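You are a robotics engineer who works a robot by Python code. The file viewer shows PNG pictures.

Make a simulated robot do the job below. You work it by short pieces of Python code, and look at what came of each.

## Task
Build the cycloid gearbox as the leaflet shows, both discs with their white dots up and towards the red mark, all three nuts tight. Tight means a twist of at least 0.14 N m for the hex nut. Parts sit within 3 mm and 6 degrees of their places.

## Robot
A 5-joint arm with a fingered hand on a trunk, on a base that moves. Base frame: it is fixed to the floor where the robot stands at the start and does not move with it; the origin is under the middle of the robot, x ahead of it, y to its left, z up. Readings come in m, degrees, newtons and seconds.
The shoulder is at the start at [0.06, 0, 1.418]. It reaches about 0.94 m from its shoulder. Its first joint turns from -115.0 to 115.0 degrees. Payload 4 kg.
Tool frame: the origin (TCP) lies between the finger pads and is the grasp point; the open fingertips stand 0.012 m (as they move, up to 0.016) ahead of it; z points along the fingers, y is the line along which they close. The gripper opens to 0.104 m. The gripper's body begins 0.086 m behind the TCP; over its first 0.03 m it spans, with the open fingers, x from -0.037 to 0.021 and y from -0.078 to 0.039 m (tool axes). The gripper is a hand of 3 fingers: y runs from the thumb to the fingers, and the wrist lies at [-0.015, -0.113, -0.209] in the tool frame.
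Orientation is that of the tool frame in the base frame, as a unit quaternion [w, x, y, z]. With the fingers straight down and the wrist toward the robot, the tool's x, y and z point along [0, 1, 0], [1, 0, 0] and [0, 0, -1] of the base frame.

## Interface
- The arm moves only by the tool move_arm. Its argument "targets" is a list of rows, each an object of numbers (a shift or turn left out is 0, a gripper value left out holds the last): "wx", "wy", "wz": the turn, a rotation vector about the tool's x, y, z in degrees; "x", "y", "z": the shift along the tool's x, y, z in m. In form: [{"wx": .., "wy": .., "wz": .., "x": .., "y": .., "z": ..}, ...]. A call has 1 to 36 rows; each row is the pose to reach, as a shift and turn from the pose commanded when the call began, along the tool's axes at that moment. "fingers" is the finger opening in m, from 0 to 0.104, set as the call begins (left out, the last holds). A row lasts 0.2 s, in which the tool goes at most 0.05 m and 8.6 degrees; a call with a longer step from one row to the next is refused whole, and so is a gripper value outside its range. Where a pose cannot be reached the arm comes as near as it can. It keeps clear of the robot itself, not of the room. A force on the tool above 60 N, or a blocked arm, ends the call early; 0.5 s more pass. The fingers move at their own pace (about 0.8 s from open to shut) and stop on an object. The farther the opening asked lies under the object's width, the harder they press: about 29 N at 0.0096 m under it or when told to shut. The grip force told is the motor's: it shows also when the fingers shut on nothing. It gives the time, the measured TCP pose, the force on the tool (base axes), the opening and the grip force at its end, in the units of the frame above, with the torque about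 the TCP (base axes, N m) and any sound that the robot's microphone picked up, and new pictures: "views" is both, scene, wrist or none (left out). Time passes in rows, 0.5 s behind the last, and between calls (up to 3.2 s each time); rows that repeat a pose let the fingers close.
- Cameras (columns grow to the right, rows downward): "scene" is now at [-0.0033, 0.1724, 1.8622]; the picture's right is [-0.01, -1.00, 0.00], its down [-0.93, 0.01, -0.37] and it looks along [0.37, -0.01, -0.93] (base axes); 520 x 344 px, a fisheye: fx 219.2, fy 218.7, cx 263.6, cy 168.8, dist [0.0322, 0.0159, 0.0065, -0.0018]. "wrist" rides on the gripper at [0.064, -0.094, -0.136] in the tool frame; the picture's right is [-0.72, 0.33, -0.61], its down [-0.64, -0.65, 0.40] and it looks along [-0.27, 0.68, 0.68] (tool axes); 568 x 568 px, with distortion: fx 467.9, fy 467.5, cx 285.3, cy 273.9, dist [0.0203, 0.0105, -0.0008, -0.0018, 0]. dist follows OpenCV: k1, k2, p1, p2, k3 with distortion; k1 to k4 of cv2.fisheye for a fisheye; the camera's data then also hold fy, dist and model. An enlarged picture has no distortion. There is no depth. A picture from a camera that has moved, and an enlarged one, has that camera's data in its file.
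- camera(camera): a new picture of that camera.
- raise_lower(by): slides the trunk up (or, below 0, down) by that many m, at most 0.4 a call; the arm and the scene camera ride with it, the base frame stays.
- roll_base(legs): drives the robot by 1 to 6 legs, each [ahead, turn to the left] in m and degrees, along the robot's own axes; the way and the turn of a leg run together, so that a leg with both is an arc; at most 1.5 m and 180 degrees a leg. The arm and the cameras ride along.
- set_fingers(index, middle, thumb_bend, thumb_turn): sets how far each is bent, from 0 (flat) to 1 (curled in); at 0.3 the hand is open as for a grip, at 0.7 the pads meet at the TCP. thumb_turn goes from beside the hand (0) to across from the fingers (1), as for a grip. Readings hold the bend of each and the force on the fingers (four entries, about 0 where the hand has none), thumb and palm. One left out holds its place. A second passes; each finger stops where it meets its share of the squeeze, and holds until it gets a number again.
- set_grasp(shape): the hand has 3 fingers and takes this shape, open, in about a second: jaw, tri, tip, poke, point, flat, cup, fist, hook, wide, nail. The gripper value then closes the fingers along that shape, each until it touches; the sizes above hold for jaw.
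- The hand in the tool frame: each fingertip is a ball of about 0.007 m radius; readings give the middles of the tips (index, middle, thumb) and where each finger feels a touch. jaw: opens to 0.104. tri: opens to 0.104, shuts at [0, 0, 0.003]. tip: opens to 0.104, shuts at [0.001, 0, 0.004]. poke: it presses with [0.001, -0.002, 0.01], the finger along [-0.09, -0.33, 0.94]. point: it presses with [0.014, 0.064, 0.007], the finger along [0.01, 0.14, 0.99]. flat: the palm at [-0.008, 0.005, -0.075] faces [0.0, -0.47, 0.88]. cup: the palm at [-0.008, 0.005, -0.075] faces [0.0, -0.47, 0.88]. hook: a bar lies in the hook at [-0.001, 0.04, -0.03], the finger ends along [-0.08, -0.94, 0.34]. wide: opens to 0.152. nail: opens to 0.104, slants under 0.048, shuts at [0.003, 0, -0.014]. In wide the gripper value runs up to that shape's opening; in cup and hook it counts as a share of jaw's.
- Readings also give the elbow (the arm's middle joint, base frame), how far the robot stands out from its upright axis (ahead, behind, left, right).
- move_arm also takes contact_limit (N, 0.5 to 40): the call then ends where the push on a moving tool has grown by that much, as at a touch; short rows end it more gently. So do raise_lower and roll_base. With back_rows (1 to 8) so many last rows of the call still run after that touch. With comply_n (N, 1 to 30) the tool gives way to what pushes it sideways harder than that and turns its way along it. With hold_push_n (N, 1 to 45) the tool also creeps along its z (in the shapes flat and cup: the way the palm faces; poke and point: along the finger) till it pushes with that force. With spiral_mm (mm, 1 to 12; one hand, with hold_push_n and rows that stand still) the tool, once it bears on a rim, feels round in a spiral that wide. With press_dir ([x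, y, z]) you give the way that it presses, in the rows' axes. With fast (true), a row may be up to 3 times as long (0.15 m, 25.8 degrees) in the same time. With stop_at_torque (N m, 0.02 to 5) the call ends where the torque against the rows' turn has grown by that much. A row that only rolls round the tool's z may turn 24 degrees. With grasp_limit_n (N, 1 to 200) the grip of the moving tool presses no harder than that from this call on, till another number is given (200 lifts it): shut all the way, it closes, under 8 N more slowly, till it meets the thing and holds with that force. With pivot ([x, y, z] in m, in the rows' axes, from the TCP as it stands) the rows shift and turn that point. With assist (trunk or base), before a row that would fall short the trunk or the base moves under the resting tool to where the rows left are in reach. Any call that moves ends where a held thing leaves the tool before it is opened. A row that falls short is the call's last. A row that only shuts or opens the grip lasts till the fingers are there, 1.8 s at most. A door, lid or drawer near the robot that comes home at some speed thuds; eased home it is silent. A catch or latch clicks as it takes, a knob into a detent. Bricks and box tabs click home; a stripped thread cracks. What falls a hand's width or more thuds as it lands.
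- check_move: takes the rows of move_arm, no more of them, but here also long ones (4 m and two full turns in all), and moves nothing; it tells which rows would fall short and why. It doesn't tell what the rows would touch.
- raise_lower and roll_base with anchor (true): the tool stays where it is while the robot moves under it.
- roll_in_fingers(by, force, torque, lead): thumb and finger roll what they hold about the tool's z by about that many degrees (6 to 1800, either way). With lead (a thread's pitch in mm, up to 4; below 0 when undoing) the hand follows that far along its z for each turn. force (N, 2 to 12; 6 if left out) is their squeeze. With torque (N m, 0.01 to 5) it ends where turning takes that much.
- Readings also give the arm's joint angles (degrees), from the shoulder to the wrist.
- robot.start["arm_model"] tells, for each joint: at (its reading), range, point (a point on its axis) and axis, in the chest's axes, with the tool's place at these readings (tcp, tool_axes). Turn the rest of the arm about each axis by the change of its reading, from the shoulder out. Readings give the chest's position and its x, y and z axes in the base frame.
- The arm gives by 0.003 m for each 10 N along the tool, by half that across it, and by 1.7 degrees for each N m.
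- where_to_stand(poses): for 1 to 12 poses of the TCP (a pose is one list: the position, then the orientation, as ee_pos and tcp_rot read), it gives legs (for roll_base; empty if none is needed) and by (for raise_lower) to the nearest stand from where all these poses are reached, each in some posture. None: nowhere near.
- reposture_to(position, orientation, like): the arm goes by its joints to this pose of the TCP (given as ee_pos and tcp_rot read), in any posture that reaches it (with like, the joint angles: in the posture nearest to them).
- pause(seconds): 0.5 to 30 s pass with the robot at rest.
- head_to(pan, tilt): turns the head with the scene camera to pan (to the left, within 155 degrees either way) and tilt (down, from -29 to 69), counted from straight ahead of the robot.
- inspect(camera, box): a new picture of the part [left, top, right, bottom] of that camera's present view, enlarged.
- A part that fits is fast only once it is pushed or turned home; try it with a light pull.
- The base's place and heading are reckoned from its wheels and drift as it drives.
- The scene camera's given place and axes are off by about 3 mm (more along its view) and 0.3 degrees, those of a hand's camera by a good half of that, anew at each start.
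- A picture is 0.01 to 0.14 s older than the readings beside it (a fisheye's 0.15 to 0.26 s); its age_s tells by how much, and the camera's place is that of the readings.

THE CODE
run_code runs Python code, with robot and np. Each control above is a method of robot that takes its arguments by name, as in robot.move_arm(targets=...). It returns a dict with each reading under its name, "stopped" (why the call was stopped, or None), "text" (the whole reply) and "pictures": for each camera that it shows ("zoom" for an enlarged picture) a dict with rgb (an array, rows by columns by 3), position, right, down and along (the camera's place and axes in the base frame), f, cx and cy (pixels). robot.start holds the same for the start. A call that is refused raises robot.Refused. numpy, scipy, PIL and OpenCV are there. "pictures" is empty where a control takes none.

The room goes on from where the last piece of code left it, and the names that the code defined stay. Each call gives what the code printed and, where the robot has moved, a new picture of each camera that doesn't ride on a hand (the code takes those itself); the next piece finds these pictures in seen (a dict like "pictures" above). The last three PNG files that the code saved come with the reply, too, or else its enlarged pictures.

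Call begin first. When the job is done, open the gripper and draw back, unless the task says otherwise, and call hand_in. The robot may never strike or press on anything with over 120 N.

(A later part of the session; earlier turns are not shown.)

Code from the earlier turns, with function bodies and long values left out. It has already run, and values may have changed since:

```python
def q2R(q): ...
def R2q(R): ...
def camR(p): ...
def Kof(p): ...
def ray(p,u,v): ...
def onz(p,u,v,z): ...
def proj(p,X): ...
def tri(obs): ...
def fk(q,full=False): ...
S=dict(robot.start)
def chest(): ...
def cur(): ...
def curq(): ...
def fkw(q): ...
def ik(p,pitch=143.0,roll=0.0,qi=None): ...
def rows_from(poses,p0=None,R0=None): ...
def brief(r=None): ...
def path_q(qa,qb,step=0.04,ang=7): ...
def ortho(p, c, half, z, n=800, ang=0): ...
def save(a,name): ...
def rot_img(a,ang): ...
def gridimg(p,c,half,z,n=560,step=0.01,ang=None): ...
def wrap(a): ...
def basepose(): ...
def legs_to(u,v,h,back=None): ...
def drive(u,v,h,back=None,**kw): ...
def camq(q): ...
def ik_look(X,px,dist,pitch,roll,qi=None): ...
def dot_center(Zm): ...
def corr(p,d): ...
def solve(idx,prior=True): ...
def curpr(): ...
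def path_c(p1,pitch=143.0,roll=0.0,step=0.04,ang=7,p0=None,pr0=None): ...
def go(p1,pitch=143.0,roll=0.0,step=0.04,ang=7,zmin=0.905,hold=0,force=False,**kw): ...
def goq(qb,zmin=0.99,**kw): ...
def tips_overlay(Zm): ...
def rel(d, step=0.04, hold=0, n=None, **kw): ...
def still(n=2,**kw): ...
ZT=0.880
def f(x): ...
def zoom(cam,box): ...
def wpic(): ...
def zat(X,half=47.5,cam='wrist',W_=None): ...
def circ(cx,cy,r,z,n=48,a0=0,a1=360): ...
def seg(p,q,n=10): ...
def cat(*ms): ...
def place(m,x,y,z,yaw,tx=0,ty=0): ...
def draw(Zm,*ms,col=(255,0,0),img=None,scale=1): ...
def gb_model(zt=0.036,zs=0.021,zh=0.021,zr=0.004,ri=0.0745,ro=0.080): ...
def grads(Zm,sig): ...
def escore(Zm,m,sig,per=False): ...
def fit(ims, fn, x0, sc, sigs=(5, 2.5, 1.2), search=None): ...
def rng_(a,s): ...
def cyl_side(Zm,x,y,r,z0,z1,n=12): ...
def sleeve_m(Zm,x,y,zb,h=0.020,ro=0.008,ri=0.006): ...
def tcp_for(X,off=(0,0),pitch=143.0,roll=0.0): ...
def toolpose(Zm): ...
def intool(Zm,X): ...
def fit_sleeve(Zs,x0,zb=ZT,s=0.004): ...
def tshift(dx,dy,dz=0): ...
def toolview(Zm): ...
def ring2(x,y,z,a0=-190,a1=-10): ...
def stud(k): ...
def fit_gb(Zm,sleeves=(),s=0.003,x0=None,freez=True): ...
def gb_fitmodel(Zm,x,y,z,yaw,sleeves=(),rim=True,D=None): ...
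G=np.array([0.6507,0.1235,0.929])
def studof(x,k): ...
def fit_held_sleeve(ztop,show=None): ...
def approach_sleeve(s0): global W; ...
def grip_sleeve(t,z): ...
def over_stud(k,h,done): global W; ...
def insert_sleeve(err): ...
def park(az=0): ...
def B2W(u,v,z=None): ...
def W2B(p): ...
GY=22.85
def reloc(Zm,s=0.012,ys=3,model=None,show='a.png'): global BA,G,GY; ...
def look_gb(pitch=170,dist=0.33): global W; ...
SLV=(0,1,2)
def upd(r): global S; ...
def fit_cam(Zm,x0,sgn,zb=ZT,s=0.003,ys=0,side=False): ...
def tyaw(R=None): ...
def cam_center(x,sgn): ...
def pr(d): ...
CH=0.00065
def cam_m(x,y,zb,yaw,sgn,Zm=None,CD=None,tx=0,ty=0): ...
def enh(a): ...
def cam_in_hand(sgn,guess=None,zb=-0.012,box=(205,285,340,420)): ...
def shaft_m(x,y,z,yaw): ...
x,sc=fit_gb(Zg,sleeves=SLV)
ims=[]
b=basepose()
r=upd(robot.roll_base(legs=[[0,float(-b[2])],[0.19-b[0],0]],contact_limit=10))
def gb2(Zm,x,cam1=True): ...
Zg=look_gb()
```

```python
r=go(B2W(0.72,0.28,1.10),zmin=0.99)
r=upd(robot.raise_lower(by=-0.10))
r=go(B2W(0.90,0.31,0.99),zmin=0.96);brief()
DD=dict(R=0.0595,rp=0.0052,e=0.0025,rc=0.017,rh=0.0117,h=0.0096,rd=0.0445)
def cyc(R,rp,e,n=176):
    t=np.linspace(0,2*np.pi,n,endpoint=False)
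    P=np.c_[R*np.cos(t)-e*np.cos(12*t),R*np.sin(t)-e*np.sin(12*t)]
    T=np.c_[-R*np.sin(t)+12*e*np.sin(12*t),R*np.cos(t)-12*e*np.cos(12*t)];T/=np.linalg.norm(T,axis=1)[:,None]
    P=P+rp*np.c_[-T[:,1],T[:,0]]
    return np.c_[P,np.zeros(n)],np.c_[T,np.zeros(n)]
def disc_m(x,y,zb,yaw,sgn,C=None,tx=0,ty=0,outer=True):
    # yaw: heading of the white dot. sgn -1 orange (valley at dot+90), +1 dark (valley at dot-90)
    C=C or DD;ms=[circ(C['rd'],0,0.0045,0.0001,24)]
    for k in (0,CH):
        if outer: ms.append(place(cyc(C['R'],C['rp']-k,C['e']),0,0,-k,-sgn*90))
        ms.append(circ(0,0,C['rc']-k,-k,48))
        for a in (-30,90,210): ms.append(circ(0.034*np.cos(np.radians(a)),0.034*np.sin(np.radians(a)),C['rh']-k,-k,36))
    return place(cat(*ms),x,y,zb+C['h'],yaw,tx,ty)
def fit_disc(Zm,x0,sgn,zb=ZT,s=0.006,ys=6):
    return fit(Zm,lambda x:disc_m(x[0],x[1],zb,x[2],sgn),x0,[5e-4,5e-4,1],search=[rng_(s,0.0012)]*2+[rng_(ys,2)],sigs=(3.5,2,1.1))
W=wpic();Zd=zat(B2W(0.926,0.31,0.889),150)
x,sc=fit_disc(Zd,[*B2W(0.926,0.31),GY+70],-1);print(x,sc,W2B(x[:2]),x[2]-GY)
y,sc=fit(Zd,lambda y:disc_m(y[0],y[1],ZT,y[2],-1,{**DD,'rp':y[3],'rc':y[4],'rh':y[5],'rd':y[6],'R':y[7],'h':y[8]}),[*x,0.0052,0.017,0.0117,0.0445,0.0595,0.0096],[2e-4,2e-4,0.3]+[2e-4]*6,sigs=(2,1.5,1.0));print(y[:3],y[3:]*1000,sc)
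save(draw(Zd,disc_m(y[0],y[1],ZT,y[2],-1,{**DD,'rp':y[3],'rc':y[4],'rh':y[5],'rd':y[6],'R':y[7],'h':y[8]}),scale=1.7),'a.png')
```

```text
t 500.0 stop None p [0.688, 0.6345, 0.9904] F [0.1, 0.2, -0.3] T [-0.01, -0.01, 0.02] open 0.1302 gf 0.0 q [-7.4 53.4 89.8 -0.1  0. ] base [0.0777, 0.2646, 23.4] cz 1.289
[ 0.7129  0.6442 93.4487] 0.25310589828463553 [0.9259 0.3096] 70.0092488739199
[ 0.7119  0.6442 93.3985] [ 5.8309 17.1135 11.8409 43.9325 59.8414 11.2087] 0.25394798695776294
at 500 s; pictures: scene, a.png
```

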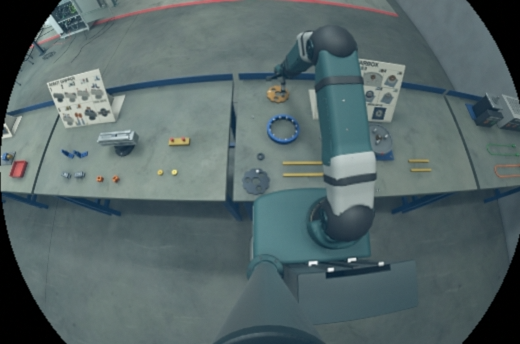

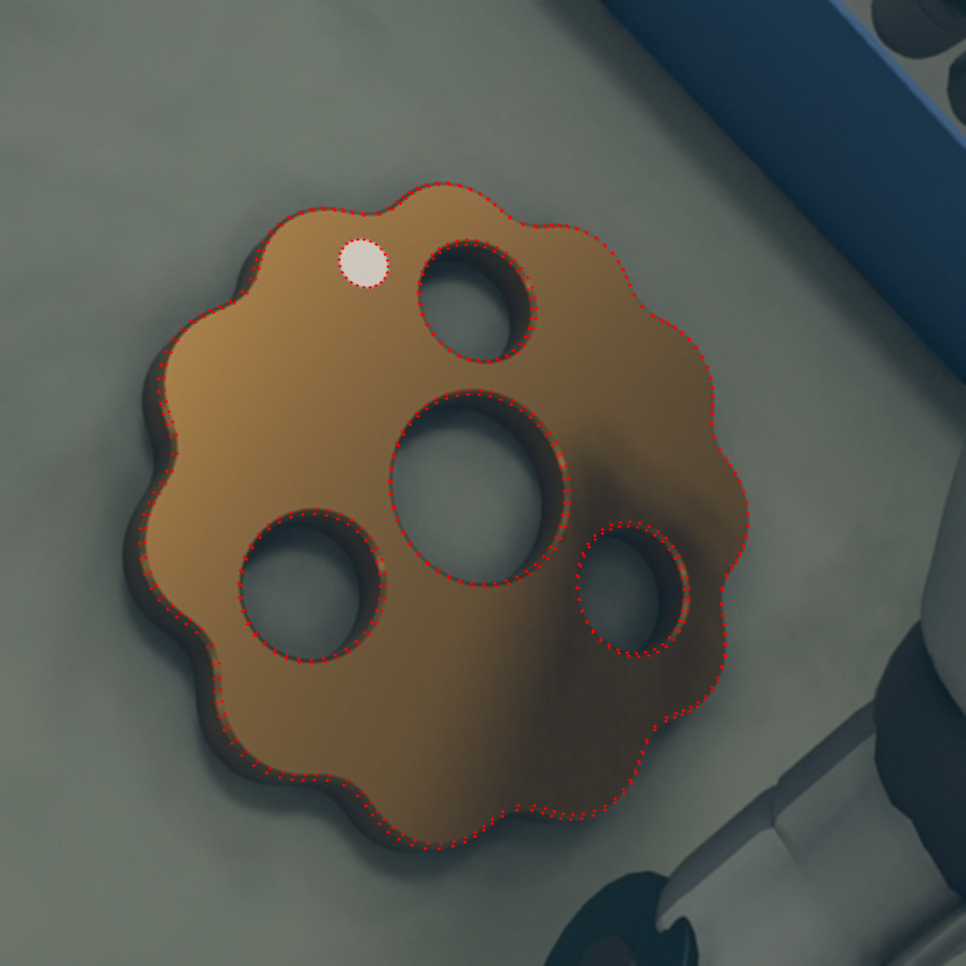

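```python
DD=dict(R=0.060,rp=0.0056,e=0.0025,rc=0.0171,rh=0.0118,h=0.0098,rd=0.044)
r=go(tcp_for([*x[:2],0.92],(-0.001,0)),zmin=0.90,contact_limit=5);brief()
W=wpic();Zd=zoom('wrist',[0,130,438,568]);x,sc=fit_disc(Zd,x,-1,s=0.003,ys=2);t=intool(Zd,[*x[:2],0.889]);print(x,sc,t)
z=(toolpose(Zd)[0][2]+cur()[0][2])/2
r=rel(tshift(t[0]+0.001,t[1]));r=rel([0,0,0.890-z],step=0.002,contact_limit=4);brief();print(S.get('touch'),S['finger forces'])
save(tips_overlay(zoom('wrist',[0,130,438,568])),'a.png')
```

```text
t 503.4 stop None p [0.7106, 0.6447, 0.9186] F [0.3, 0.4, -0.1] T [-0.02, 0.02, -0.01] open 0.1302 gf 0.0 q [-7.1 65.9 78.4 -1.3 -0.2] base [0.0777, 0.2646, 23.4] cz 1.289
[ 0.7119  0.6447 93.3939] 0.2127855006094653 [0.     0.0005 0.0299]
t 507.4 stop None p [0.7139, 0.646, 0.8899] F [0.0, -0.5, -0.8] T [0.01, -0.01, -0.03] open 0.1302 gf 0.0 q [-7.1 70.1 75.2 -2.5 -0.2] base [0.0777, 0.2646, 23.4] cz 1.289
None [0.1, 0.1, 0.0, 0.0, 0.1, 0.1]
at 507 s; pictures: scene, a.png
```

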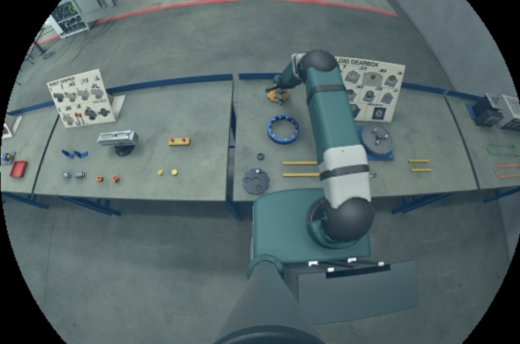

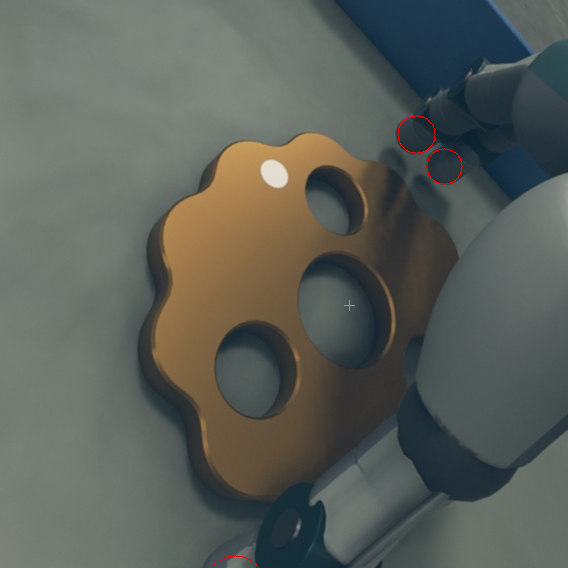

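```python
r=rel([0,0,-0.001])
still(3,fingers=0.119);brief();print(S.get('touch'),S['finger forces'],S['fingertips'])
still(8,fingers=0.08,grasp_limit_n=14);brief();print(S.get('touch'),S['finger forces'],S['fingertips'],S['bend'],S.get('mean force'))
def disc_in_hand(sgn,ang,zb=-0.0093,c=(0,0),s=0.004,ys=4,tilt=False):
    Zm=zoom('wrist',[60,190,420,550]);T=toolview(Zm)
    x,sc=fit_disc(T,[c[0],-c[1],ang-90],sgn,zb,s,ys);ex=(zb,0,0)
    if tilt:
        y,sc=fit(T,lambda y:disc_m(y[0],y[1],y[3],y[2],sgn,None,y[4],y[5]),[*x,zb,0,0],[3e-4,3e-4,0.3,5e-4,0.5,0.5],sigs=(2.5,1.5,1.0));x=y[:3];ex=y[3:]
    im=draw(T,disc_m(x[0],x[1],ex[0],x[2],sgn,None,ex[1],ex[2]),img=enh(T['rgb']))
    d=dict(c=np.array([x[0],-x[1]]),ang=wrap(x[2]+90),sc=sc,im=im,T=T,zb=ex[0],tilt=np.array(ex[1:]))
    print('disc c',np.round(d['c']*1000,2),'ang %.2f sc %.2f zb %.2f'%(d['ang'],sc,ex[0]*1000),'tilt',np.round(ex[1:],2));return d
d=disc_in_hand(-1,63,tilt=True);save(d['im'],'a.png')
```

```text
t 509.3 stop None p [0.7139, 0.6459, 0.8885] F [-0.2, 0.2, 0.0] T [-0.02, 0.01, 0.03] open 0.117 gf 0.2 q [-7.1 70.3 75.1 -2.5 -0.2] base [0.0777, 0.2646, 23.4] cz 1.289
None [0.0, 0.0, 0.1, 0.0, 0.0, 0.1] [[0.0057, 0.0652, -0.0003], [-0.0109, 0.0656, -0.0003], [0.0003, -0.0673, -0.0018]]
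t 511.3 stop None p [0.7137, 0.6474, 0.8909] F [0.5, -1.8, 4.8] T [-0.04, 0.04, 0.09] open 0.1057 gf 13.9 q [-7.1 70.1 75.2 -2.5 -0.3] base [0.0776, 0.2646, 23.4] cz 1.2899
[[0.0055, 0.0555, 0.0012], [-0.0098, 0.0526, 0.0053], [0.0006, -0.0561, 0.0019]] [8.6, 8.1, 0.1, 0.1, 15.1, 0.0] [[0.0061, 0.0599, 0.0016], [-0.0109, 0.0549, 0.003], [-0.001, -0.0604, 0.0003]] [0.31, 0.33, 0.36, 0.98] [0.78, -0.52, 3.2]
disc c [-0.64  0.28] ang 62.95 sc 0.17 zb -13.65 tilt [-0.74 -0.84]
at 511 s; pictures: scene, a.png
```

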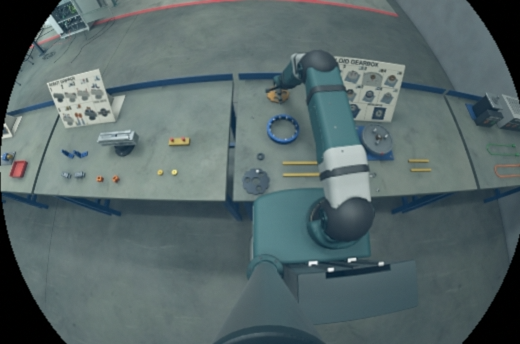

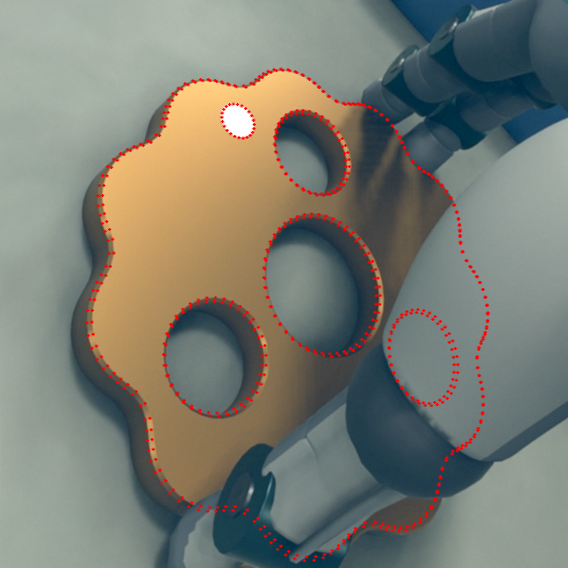

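```python
r=rel([0,0,0.010],step=0.001,hold=3);brief();print(S.get('touch'),S['finger forces'],S['fingertips'],S.get('mean force'))
d=disc_in_hand(-1,63,zb=-0.012,tilt=True);save(d['im'],'a.png')
```

```text
t 514.4 stop None p [0.7141, 0.647, 0.9027] F [-0.2, -1.0, 9.0] T [-0.04, 0.24, -0.03] open 0.0805 gf 8.6 q [-7.1 68.6 76.  -1.6 -0.1] base [0.0776, 0.2646, 23.4] cz 1.2899
[[0.0092, 0.0463, 0.0109], None, [0.003, -0.0484, 0.0119]] [2.5, 0.1, 0.1, 0.1, 6.4, 0.0] [[0.0045, 0.0421, 0.0048], [-0.011, 0.0421, 0.0043], [-0.0001, -0.0421, 0.0046]] [0.79, 0.0, 6.87]
disc c [ 0.14 -2.36] ang 61.53 sc 0.18 zb -23.22 tilt [-0.07 -0.05]
at 514 s; pictures: scene, a.png
```

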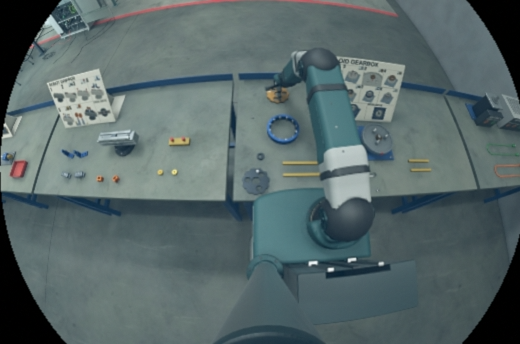

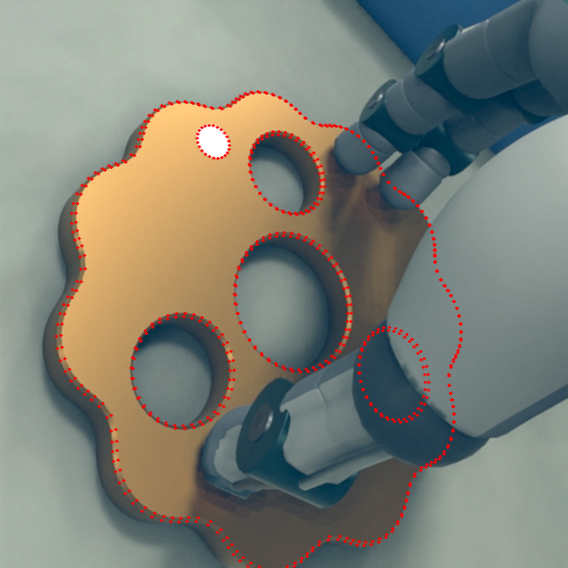

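```python
r=rel([0,0,0.015],step=0.005);still(3,fingers=0.124)
Zd=zoom('wrist',[0,130,438,568]);x,sc=fit_disc(Zd,x,-1,s=0.004,ys=2);t=intool(Zd,[*x[:2],0.889]);print(x,sc,t)
z=(toolpose(Zd)[0][2]+cur()[0][2])/2
r=rel(tshift(t[0]+0.001,t[1]+0.001));r=rel([0,0,0.890-z],step=0.003,contact_limit=4);brief()
still(8,hold_push_n=5);brief();print(S.get('touch'),S['finger forces'],S['fingertips'],S.get('mean force'))
still(4,fingers=0.117,hold_push_n=5);brief();print(S.get('touch'),S['finger forces'],S['fingertips'],S.get('mean force'))
d=disc_in_hand(-1,62,zb=-0.008,tilt=True);save(d['im'],'a.png')
```

```text
STOP stopped in row 3: the held thing left the tool; the commanded pose is now the measured one
[ 0.7105  0.6454 91.9623] 0.18477421181453157 [ 0.0012 -0.0029  0.0165]
t 519.2 stop None p [0.7106, 0.6461, 0.8907] F [-0.1, -0.3, 0.6] T [-0.01, -0.01, 0.02] open 0.1229 gf 0.2 q [-7.2 69.9 75.9 -2.9 -0.1] base [0.0777, 0.2646, 23.4] cz 1.2901
t 520.9 stop None p [0.7117, 0.646, 0.8828] F [-0.2, -0.1, 6.2] T [0.1, -0.29, 0.0] open 0.1236 gf 0.0 q [-7.2 70.8 75.4 -4.1 -0.1] base [0.0776, 0.2646, 23.4] cz 1.2885
[None, [-0.0087, 0.0727, 0.005], [0.0008, -0.07, 0.0032]] [0.0, 4.7, 0.1, 0.0, 0.4, 0.0] [[0.0061, 0.0681, -0.0029], [-0.011, 0.0688, -0.0018], [0.0004, -0.0696, -0.0037]] [-0.79, -0.13, 2.88]
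t 522.4 stop None p [0.7107, 0.6467, 0.8863] F [0.2, -0.7, 6.1] T [0.1, -0.28, 0.0] open 0.1171 gf 2.8 q [-7.2 70.5 75.5 -3.3 -0.2] base [0.0777, 0.2646, 23.4] cz 1.2885
[[0.0041, 0.0558, -0.0023], [-0.0089, 0.0669, 0.0065], [0.0027, -0.0591, 0.0018]] [1.8, 6.4, 0.0, 0.1, 3.6, 0.1] [[0.0056, 0.0624, -0.0007], [-0.0111, 0.0646, -0.0001], [0.0004, -0.0606, -0.0012]] [-0.75, -0.04, 7.97]
disc c [-0.6   0.08] ang 61.17 sc 0.18 zb -7.93 tilt [ 0.22 -0.08]
at 522 s; pictures: scene, a.png
```

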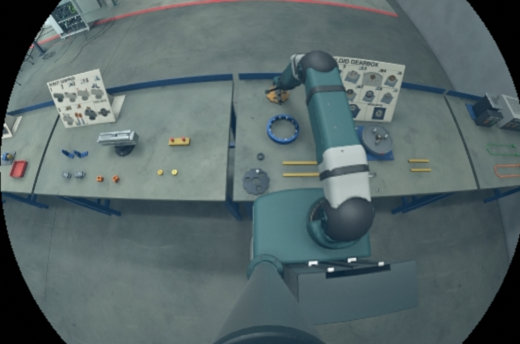

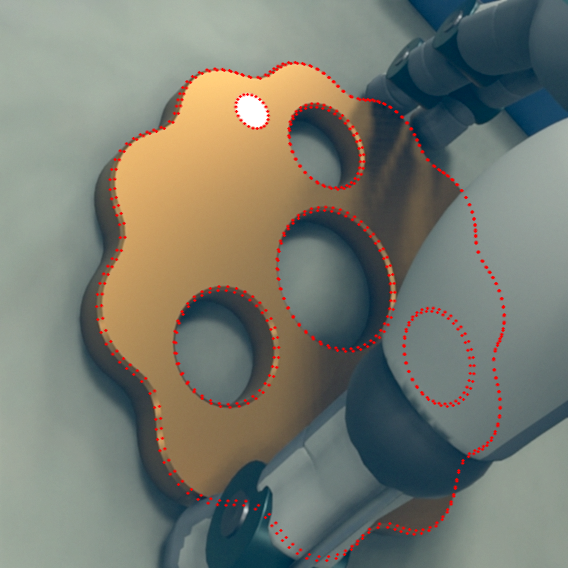

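```python
still(8,fingers=0.09,grasp_limit_n=9,hold_push_n=2);brief();print(S.get('touch'),S['finger forces'],S['fingertips'],S['bend'],S.get('mean force'))
d=disc_in_hand(-1,62,zb=-0.008,tilt=True);save(d['im'],'a.png')
save(enh(zoom('wrist',[260,220,380,340])['rgb']),'b.png')
```

```text
t 524.2 stop None p [0.7106, 0.6471, 0.8885] F [-0.3, -2.3, 3.0] T [0.05, -0.15, 0.06] open 0.1128 gf 9.2 q [-7.3 70.1 75.9 -3.4 -0.1] base [0.0777, 0.2646, 23.4] cz 1.2885
[[0.005, 0.0562, -0.0004], [-0.0084, 0.0645, 0.009], [0.0011, -0.0551, 0.0006]] [5.5, 1.4, 0.0, 0.0, 7.2, 0.0] [[0.0066, 0.0621, 0.0016], [-0.0111, 0.0612, 0.0011], [0.0004, -0.0593, -0.0007]] [0.29, 0.29, 0.38, 0.98] [-0.6, -1.04, 3.31]
disc c [-1.03  0.71] ang 60.81 sc 0.18 zb -9.06 tilt [ 0.32 -0.05]
at 524 s; pictures: scene, a.png, b.png
```

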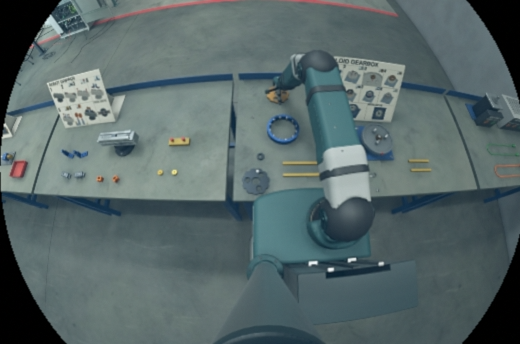

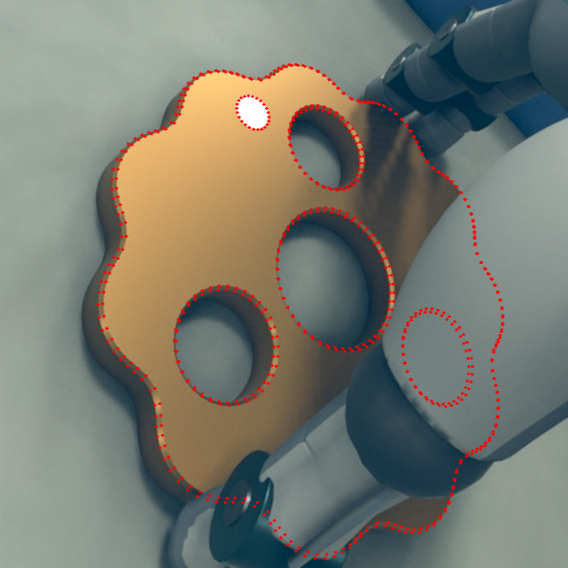

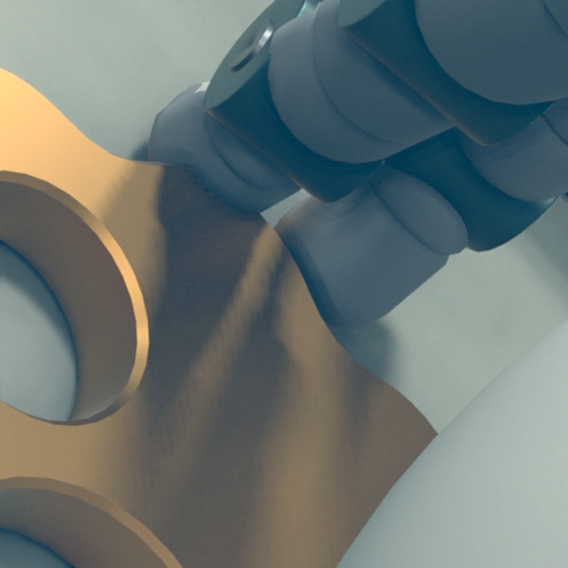

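```python
r=rel([0,0,0.0008])
dd=B2W(0.898,0.31)-B2W(0.926,0.31)
r=rel([dd[0],dd[1],0],step=0.003,contact_limit=10);brief();print(S.get('touch'),S['finger forces'])
r=rel([0,0,0.001]);still(4,fingers=0.126)
r=rel([0,0,0.05],step=0.01);brief()
upd(robot.set_grasp(shape='jaw'));still(4,fingers=0.048);print(S['fingertips'])
W=wpic();Zd=zat(B2W(0.898,0.31,0.889),190);x,sc=fit_disc(Zd,[*B2W(0.897,0.31),GY+68],-1,s=0.005,ys=4);print(x,sc,W2B(x[:2]),x[2]-GY)
save(draw(Zd,disc_m(x[0],x[1],ZT,x[2],-1)),'a.png')
```

```text
t 527.0 stop None p [0.687, 0.6359, 0.8893] F [2.7, 2.1, 4.3] T [0.02, -0.07, -0.01] open 0.1002 gf 9.1 q [-7.6 67.  83.2 -7.5 -0.5] base [0.0776, 0.2646, 23.4] cz 1.2885
[[0.0057, 0.0571, -0.0001], [-0.0074, 0.0637, 0.0092], [0.0008, -0.0532, 0.0003]] [8.2, 2.6, 0.0, 0.0, 6.3, 0.0]
t 530.8 stop None p [0.684, 0.6362, 0.9393] F [-0.3, 0.1, 0.2] T [0.0, 0.01, 0.0] open 0.1279 gf 0.0 q [-7.6 59.9 87.6 -4.4 -0.4] base [0.0776, 0.2646, 23.4] cz 1.2883
[[0.0062, 0.0311, 0.0048], [-0.012, 0.0309, 0.0049], [0.0, -0.0315, 0.0032]]
[ 0.6873  0.6357 90.9736] 0.20627859245279442 [0.8991 0.3121] 67.53419470512534
at 534 s; pictures: scene, a.png
```

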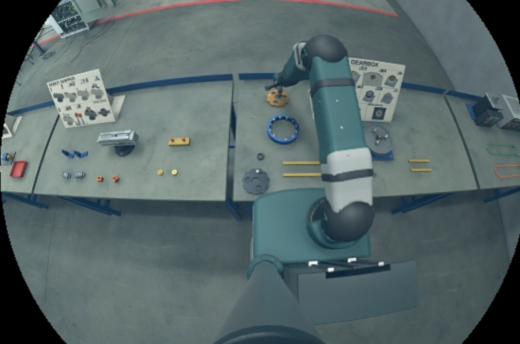

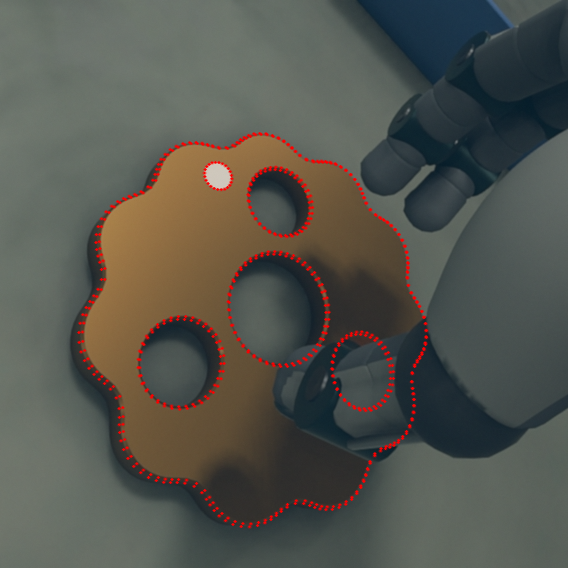

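```python
still(3,fingers=0.051)
GO=np.array([-0.0005,-0.0362])
r=go(tcp_for([*x[:2],0.912],GO),zmin=0.895,contact_limit=4)
Zd=zoom('wrist',[0,200,368,568]);x,sc=fit_disc(Zd,x,-1,s=0.003,ys=2);t=intool(Zd,[*x[:2],0.889]);print(x,sc,t)
z=(toolpose(Zd)[0][2]+cur()[0][2])/2
r=rel(tshift(*(t[:2]-GO)));r=rel([0,0,0.889-z],step=0.001,contact_limit=3.5);brief();print(S.get('touch'),S['finger forces'],S['fingertips'])
save(enh(tips_overlay(zoom('wrist',[60,200,428,568]))),'a.png')
```

```text
[ 0.6873  0.6371 90.783 ] 0.1496215160337649 [ 0.0021 -0.0353  0.0213]
STOP stopped in row 23: the force on the tool changed by as much as was asked; the commanded pose now lies on the row's line, as far along as the tool got
t 542.6 stop stopped in row 23: the force on the tool changed by as much as was asked; the commanded pose now lies on the row's line, as far along as the tool got p [0.7175, 0.6535, 0.8911] F [-0.6, 0.0, 0.3] T [0.05, -0.02, 0.0] open 0.0508 gf 0.1 q [-7.6 71.1 72.4 -0.5  0.3] base [0.0777, 0.2646, 23.4] cz 1.2883
[[0.0097, 0.0343, 0.0123], None, None] [1.1, 0.1, 0.1, 0.0, 0.0, 0.1] [[0.0057, 0.0314, 0.0036], [-0.0105, 0.0319, 0.003], [0.0002, -0.0337, 0.0029]]
at 543 s; pictures: scene, a.png
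```

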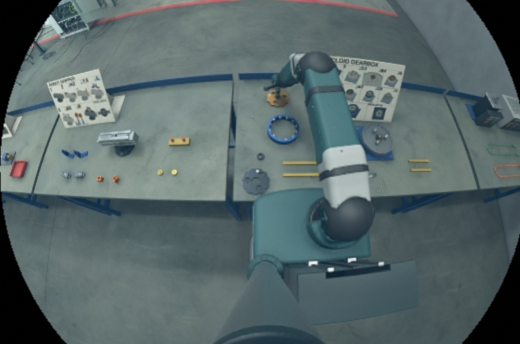

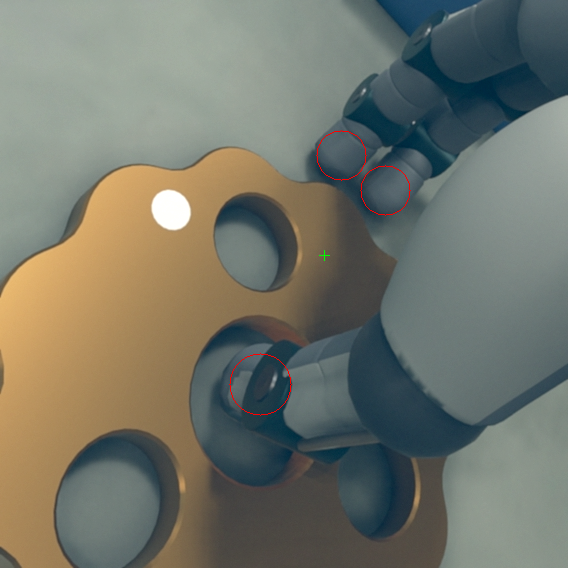

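```python
still(8,fingers=0.0,grasp_limit_n=14);brief();print(S.get('touch'),S['finger forces'],S['fingertips'],S.get('mean force'))
def disc_in_hand(sgn,ang,zb=-0.0093,c=(0,0),s=0.004,ys=4,tilt=False,box=None):
    box=box or ([60,190,420,550] if abs(c[1])<0.02 else [20,220,368,568])
    Zm=zoom('wrist',box);T=toolview(Zm)
    x,sc=fit_disc(T,[c[0],-c[1],ang-90],sgn,zb,s,ys);ex=(zb,0,0)
    if tilt:
        y,sc=fit(T,lambda y:disc_m(y[0],y[1],y[3],y[2],sgn,None,y[4],y[5]),[*x,zb,0,0],[3e-4,3e-4,0.3,5e-4,0.5,0.5],sigs=(3.5,2.5,1.5,1.0));x=y[:3];ex=y[3:]
    im=draw(T,disc_m(x[0],x[1],ex[0],x[2],sgn,None,ex[1],ex[2]),img=enh(T['rgb']))
    d=dict(c=np.array([x[0],-x[1]]),ang=wrap(x[2]+90),sc=sc,im=im,T=T,zb=ex[0],tilt=np.array(ex[1:]))
    print('disc c',np.round(d['c']*1000,2),'ang %.2f sc %.2f zb %.2f'%(d['ang'],sc,ex[0]*1000),'tilt',np.round(ex[1:],2));return d
d=disc_in_hand(-1,60,zb=-0.012,c=GO,tilt=True);a=d['im']
r=rel([0,0,0.010],step=0.001,hold=3);brief();print(S.get('touch'),S['finger forces'],S['fingertips'],S.get('mean force'))
d=disc_in_hand(-1,d['ang'],zb=-0.012,c=d['c'],tilt=True);save(np.hstack([a,d['im']]),'a.png')
```

```text
t 544.8 stop None p [0.7175, 0.654, 0.8914] F [0.0, 0.4, 1.4] T [0.09, -0.03, 0.0] open 0.034 gf 12.4 q [-7.6 71.1 72.5 -0.7  0.3] base [0.0776, 0.2646, 23.4] cz 1.2883
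[[0.0059, 0.0208, 0.0059], [-0.0088, 0.0179, 0.0034], [-0.0001, -0.0196, 0.0032]] [9.8, 3.2, 0.1, 0.1, 9.9, 0.0] [[0.0062, 0.0242, 0.0044], [-0.0111, 0.022, 0.0034], [0.0002, -0.0251, 0.0036]] [0.43, 0.23, 1.28]
disc c [ -2.26 -35.81] ang 60.27 sc 0.17 zb -12.98 tilt [0.03 0.36]
STOP stopped in row 11: the held thing left the tool; the commanded pose is now the measured one
t 547.4 stop stopped in row 11: the held thing left the tool; the commanded pose is now the measured one p [0.7181, 0.655, 0.9016] F [0.2, 0.7, 2.4] T [0.02, 0.0, 0.01] open 0.0095 gf 0.1 q [-7.6 69.7 73.3 -0.1  0.3] base [0.0777, 0.2646, 23.4] cz 1.2884
[[0.0099, 0.0128, 0.0119], None, [0.0037, -0.0166, 0.0114]] [1.4, 0.1, 0.0, 0.0, 0.6, 0.0] [[0.0049, 0.0116, 0.004], [-0.0108, 0.0132, 0.0036], [0.0004, -0.0147, 0.0033]] None
disc c [ -2.3  -36.16] ang 60.43 sc 0.18 zb -23.33 tilt [-0.15  0.39]
at 547 s; pictures: scene, a.png
```

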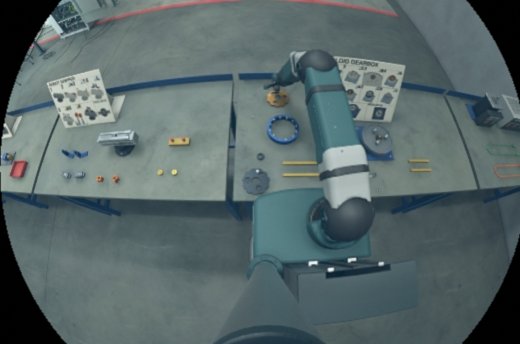

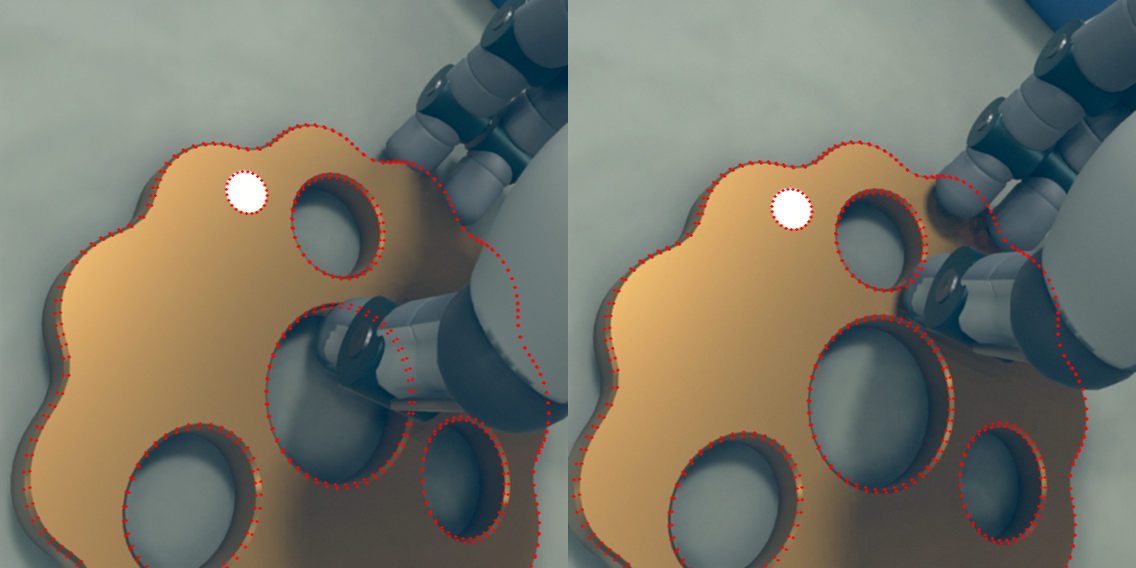

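```python
r=rel([0,0,0.02],step=0.005);still(3,fingers=0.05)
r=rel(tshift(0,-0.02,0.01))
Zd=zoom('wrist',[0,200,368,568]);x,sc=fit_disc(Zd,x,-1,s=0.003,ys=2);print(x,sc)
y,sc=fit(Zd,lambda y:disc_m(y[0],y[1],y[3],y[2],-1),[*x,ZT],[3e-4,3e-4,0.3,5e-4],sigs=(2,1.2));print(y,sc,'top',y[3]+DD['h'])
o=np.array(Zd['position']);a=np.degrees(np.arctan2(y[1]-o[1],y[0]-o[0]))
hs=np.arange(0.005,0.013,0.0002)
scs=[escore(Zd,circ(y[0],y[1],0.0165,y[3]+DD['h']-h,60,a-55,a+55),1.2) for h in hs];print(np.c_[hs*1000,scs].T)
W=wpic();Zz=zat([*y[:2],0.885],60)
save(draw(Zz,circ(y[0],y[1],0.0165,y[3]+DD['h']-0.008,60,a-55,a+55),disc_m(y[0],y[1],y[3],y[2],-1),img=enh(Zz['rgb'])),'a.png')
```

```text
[ 0.6882  0.6352 91.1007] 0.18683722599156927
[ 0.6887  0.6352 91.1102  0.8787] 0.2108628277679171 top 0.8885187668492367
[[ 5.      5.2     5.4     5.6     5.8     6.      6.2     6.4     6.6     6.8     7.      7.2     7.4     7.6     7.8     8.      8.2     8.4
   8.6     8.8     9.      9.2     9.4     9.6     9.8    10.     10.2    10.4    10.6    10.8    11.     11.2    11.4    11.6    11.8    12.
  12.2    12.4    12.6    12.8   ]
 [ 0.0655  0.0668  0.0672  0.0673  0.0672  0.0671  0.0671  0.0672  0.0673  0.068   0.0697  0.0724  0.0752  0.0772  0.08    0.0841  0.0941  0.1103
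   0.1286  0.144   0.1552  0.162   0.1653  0.1655  0.1613  0.1544  0.1456  0.1361  0.1266  0.1182  0.1101  0.1029  0.0964  0.0915  0.0879  0.0853
   0.0833  0.0824  0.0818  0.0818]]
at 551 s; pictures: scene, a.png
```

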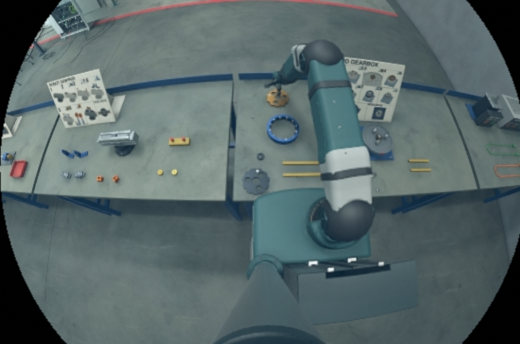

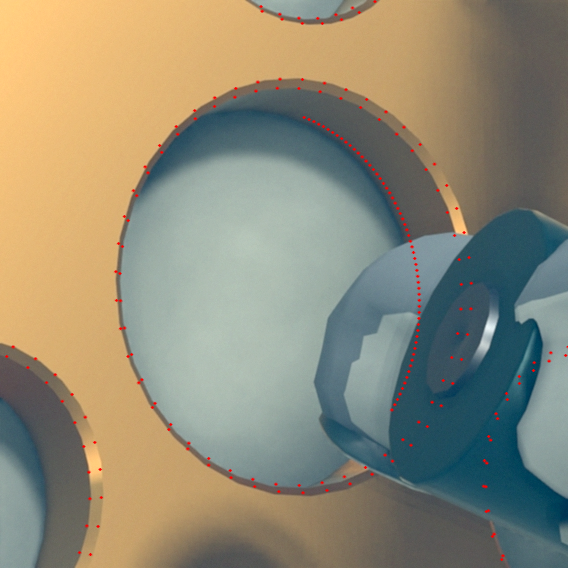

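```python
def st(tag=''):
    print(tag,'z',S['ee_pos'][2],'mF',S.get('mean force'),'op',S['opening'],'gf',S['grasp_force'],'ff',S['finger forces'][:5:1],'touch',S.get('touch'),'tips',[S['fingertips'][i] for i in (0,2)])
x=y[:3]
GO=np.array([0.002,-0.0362])
r=go(tcp_for([*x[:2],0.912],GO),zmin=0.895,contact_limit=4)
Zd=zoom('wrist',[0,200,368,568]);x,sc=fit_disc(Zd,x,-1,zb=0.879,s=0.003,ys=2);t=intool(Zd,[*x[:2],0.889]);print(x,sc,t)
z=(toolpose(Zd)[0][2]+cur()[0][2])/2
r=rel(tshift(*(t[:2]-GO)));r=rel([0,0,0.893-z],step=0.002,contact_limit=4)
still(8,hold_push_n=4);st('down')
still(10,fingers=0.0,grasp_limit_n=20,hold_push_n=4);st('shut')
for i in range(5):
    r=rel([0,0,0.001],hold=4);st('up%d'%i)
    if r['stopped']: break
d=disc_in_hand(-1,60,zb=-0.012,c=GO,tilt=True);save(d['im'],'a.png')
```

```text
[ 0.6872  0.6366 90.9695] 0.18774331721668214 [ 0.0031 -0.0337  0.0235]
down z 0.892 mF [0.15, 0.01, 3.48] op 0.0508 gf 0.0 ff [0.4, 1.5, 0.0, 0.0, 0.9] touch [[0.0095, 0.0334, 0.0118], [-0.0084, 0.031, 0.0122], [0.003, -0.0371, 0.0114]] tips [[0.0059, 0.0317, 0.0034], [-0.0002, -0.033, 0.0037]]
shut z 0.892 mF [0.69, 0.16, 3.99] op 0.0312 gf 19.3 ff [13.0, 7.0, 0.0, 0.1, 20.3] touch [[0.0059, 0.0203, 0.004], [-0.0101, 0.0141, 0.0034], [0.0003, -0.022, 0.0036]] tips [[0.0073, 0.0251, 0.0035], [0.0001, -0.0266, 0.0029]]
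up0 z 0.892 mF [0.13, 0.11, 4.5] op 0.0313 gf 19.5 ff [13.1, 7.1, 0.1, 0.0, 20.6] touch [[0.0064, 0.0192, 0.005], [-0.0097, 0.0142, 0.0042], [0.0015, -0.0222, 0.0044]] tips [[0.0073, 0.0251, 0.0035], [0.0001, -0.0266, 0.0029]]
up1 z 0.892 mF [1.66, 0.65, 2.28] op 0.0309 gf 20.9 ff [13.5, 7.8, 0.0, 0.1, 18.4] touch [[0.0053, 0.0197, 0.0048], [-0.0107, 0.0143, 0.0043], [-0.0004, -0.0209, 0.0033]] tips [[0.0073, 0.0251, 0.0035], [0.0001, -0.0266, 0.0029]]
up2 z 0.8923 mF [1.25, 0.29, -1.01] op 0.0307 gf 19.7 ff [11.4, 7.5, 0.0, 0.0, 17.7] touch [[0.0059, 0.0209, 0.0047], [-0.0103, 0.0141, 0.004], [0.0003, -0.022, 0.0041]] tips [[0.0073, 0.0251, 0.0035], [0.0001, -0.0266, 0.0029]]
up3 z 0.8935 mF [0.27, -0.38, -3.5] op 0.0304 gf 20.2 ff [11.2, 6.7, 0.0, 0.1, 17.6] touch [[0.0062, 0.0206, 0.0041], [-0.0111, 0.0141, 0.0041], [-0.0002, -0.0216, 0.0029]] tips [[0.0073, 0.0251, 0.0035], [0.0006, -0.0262, 0.003]]
up4 z 0.8936 mF [-0.27, -0.36, -3.31] op 0.0304 gf 20.5 ff [11.1, 6.7, 0.1, 0.0, 17.8] touch [[0.0063, 0.0198, 0.0043], [-0.0087, 0.0137, 0.0036], [0.0, -0.0207, 0.0029]] tips [[0.0073, 0.0251, 0.0035], [0.0006, -0.0262, 0.003]]
disc c [  2.11 -36.85] ang 60.76 sc 0.17 zb -13.83 tilt [-0.46  0.24]
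at 565 s; pictures: scene, a.png
```

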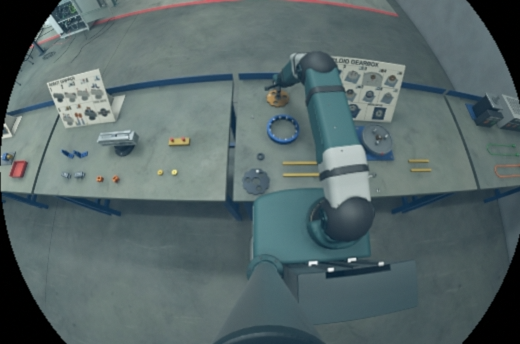

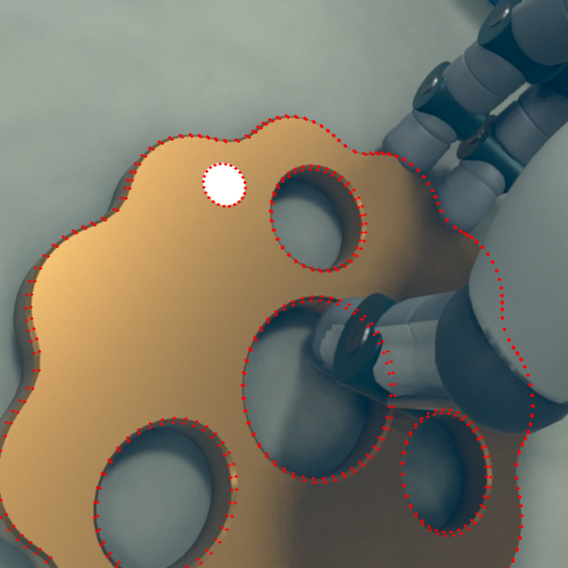

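```python
still(5,fingers=0.0,grasp_limit_n=28);st('28')
for i in range(6):
    r=rel([0,0,0.001],hold=4);st('up%d'%i)
    if r['stopped']: break
d=disc_in_hand(-1,60,zb=-0.013,c=GO,tilt=True);save(d['im'],'a.png')
```

```text
28 z 0.894 mF [0.7, -1.03, -3.22] op 0.0271 gf 27.6 ff [17.3, 9.7, 0.0, 0.1, 26.0] touch [[0.0051, 0.0181, 0.0034], [-0.0107, 0.0123, 0.0039], [0.0007, -0.0215, 0.0039]] tips [[0.0066, 0.0229, 0.0047], [0.0006, -0.0262, 0.003]]
up0 z 0.8939 mF [0.55, -0.66, -2.1] op 0.0269 gf 28.1 ff [17.1, 9.5, 0.0, 0.0, 25.6] touch [[0.0051, 0.0182, 0.0039], [-0.0109, 0.0127, 0.0033], [0.0017, -0.0209, 0.0034]] tips [[0.0066, 0.0229, 0.0047], [0.0006, -0.0262, 0.003]]
up1 z 0.8988 mF [-0.44, 0.43, 4.28] op 0.0193 gf 28.0 ff [14.0, 11.3, 0.0, 0.1, 30.1] touch [[0.0057, 0.0175, 0.0113], [-0.0085, 0.0135, 0.0117], [-0.002, -0.0214, 0.0093]] tips [[0.0052, 0.0171, 0.0033], [0.0017, -0.0198, 0.0023]]
up2 z 0.8989 mF [0.07, 2.07, 3.51] op 0.0189 gf 28.2 ff [14.0, 10.8, 0.0, 0.0, 29.6] touch [[0.0046, 0.0174, 0.0114], [-0.0074, 0.0123, 0.012], [-0.0008, -0.0218, 0.0108]] tips [[0.0052, 0.0171, 0.0033], [0.0017, -0.0198, 0.0023]]
up3 z 0.8989 mF [1.61, 1.57, 2.28] op 0.0186 gf 27.6 ff [14.3, 11.9, 0.1, 0.0, 28.4] touch [[0.0049, 0.0178, 0.0111], [-0.0081, 0.0131, 0.0119], [-0.0023, -0.0214, 0.0116]] tips [[0.0052, 0.0171, 0.0033], [0.0022, -0.0189, 0.0032]]
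up4 z 0.8998 mF [1.96, 1.33, 0.73] op 0.0183 gf 28.1 ff [14.1, 11.5, 0.1, 0.1, 26.4] touch [[0.0047, 0.0196, 0.0109], [-0.0076, 0.0135, 0.0119], [-0.0028, -0.0216, 0.0105]] tips [[0.0052, 0.0171, 0.0033], [0.0022, -0.0189, 0.0032]]
up5 z 0.8999 mF [-0.05, 0.53, -1.43] op 0.0182 gf 28.2 ff [13.3, 10.3, 0.1, 0.0, 26.6] touch [[0.005, 0.0179, 0.0112], [-0.0079, 0.0128, 0.0122], [-0.0017, -0.0224, 0.0115]] tips [[0.0052, 0.0171, 0.0033], [0.0019, -0.0198, 0.0025]]
disc c [  1.57 -38.11] ang 60.74 sc 0.17 zb -20.72 tilt [-0.14  0.32]
at 573 s; pictures: scene, a.png
```

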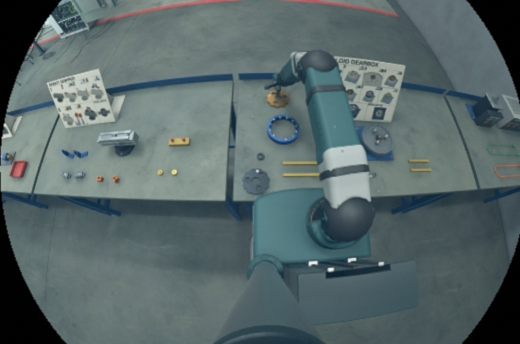

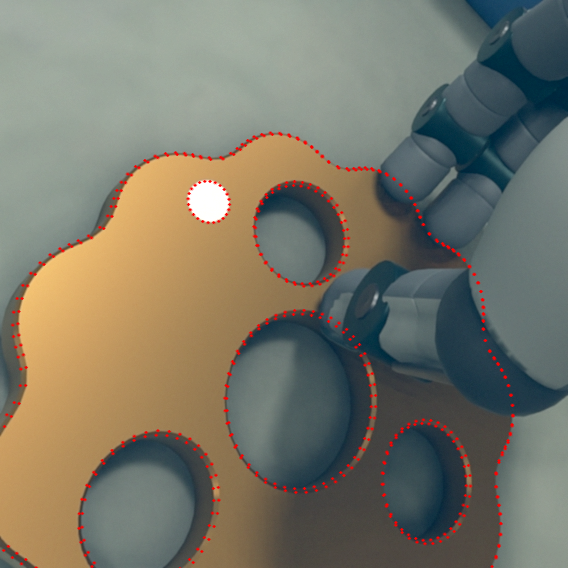

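```python
still(4,fingers=0.045);r=rel([0,0,0.04],step=0.01)
upd(robot.set_grasp(shape='nail'))
ims=[]
for op in (0.048,0.038):
    still(4,fingers=op);print(S['opening'],S['fingertips'],S['bend'])
    ims.append(enh(tips_overlay(zoom('wrist',[190,250,420,480]))))
save(np.hstack(ims),'a.png')
still(4,fingers=0.048)
```

```text
0.0484 [[0.0001, 0.0315, -0.0137], [-0.009, -0.0035, -0.0465], [0.0014, -0.0326, -0.014]] [0.6, 0.93, 0.38, 1.0]
0.037 [[0.0008, 0.0265, -0.0144], [-0.009, -0.0035, -0.0465], [0.0008, -0.0269, -0.0144]] [0.66, 0.93, 0.45, 1.0]
at 582 s; pictures: scene, a.png
```

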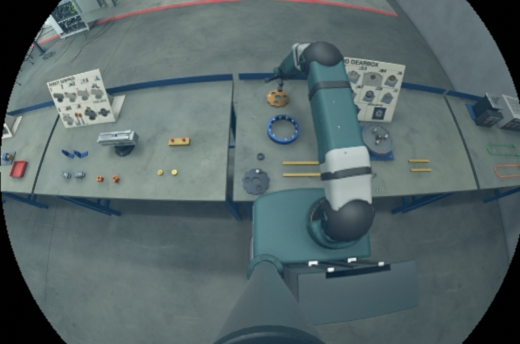

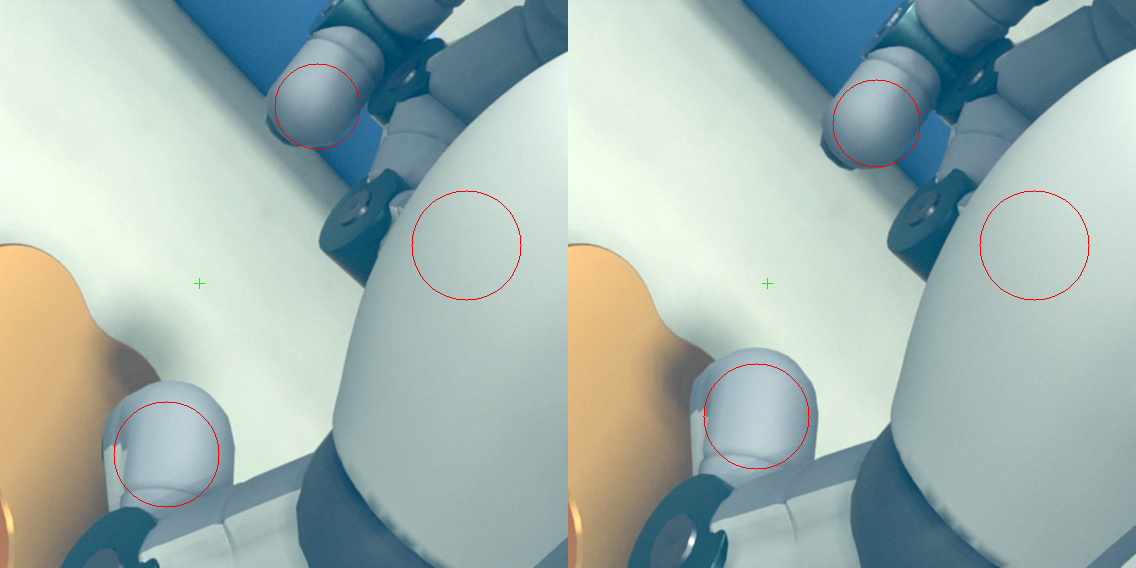

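```python
GO=np.array([0.0007,-0.0372])
r=go(tcp_for([*x[:2],0.895],GO),zmin=None,contact_limit=4)
Zd=zoom('wrist',[0,200,368,568]);x,sc=fit_disc(Zd,x,-1,zb=0.879,s=0.004,ys=2);t=intool(Zd,[*x[:2],0.889]);print(x,sc,t)
z=(toolpose(Zd)[0][2]+cur()[0][2])/2
r=rel(tshift(*(t[:2]-GO)));r=rel([0,0,0.874-z],step=0.001,contact_limit=3.5)
still(8,hold_push_n=3);st('down')
save(enh(tips_overlay(zoom('wrist',[100,220,420,540]))),'a.png')
```

```text
[ 0.6882  0.6357 92.44  ] 0.1589887524740227 [-0.0001 -0.0368  0.0084]
STOP stopped in row 23: the force on the tool changed by as much as was asked; the commanded pose now lies on the row's line, as far along as the tool got
down z 0.8765 mF [1.07, 0.43, 2.37] op 0.0484 gf 0.0 ff [0.0, 0.1, 0.0, 0.1, 2.8] touch [None, None, [-0.0018, -0.0558, -0.0143]] tips [[0.0009, 0.031, -0.0142], [0.0008, -0.0318, -0.0135]]
at 592 s; pictures: scene, a.png
```

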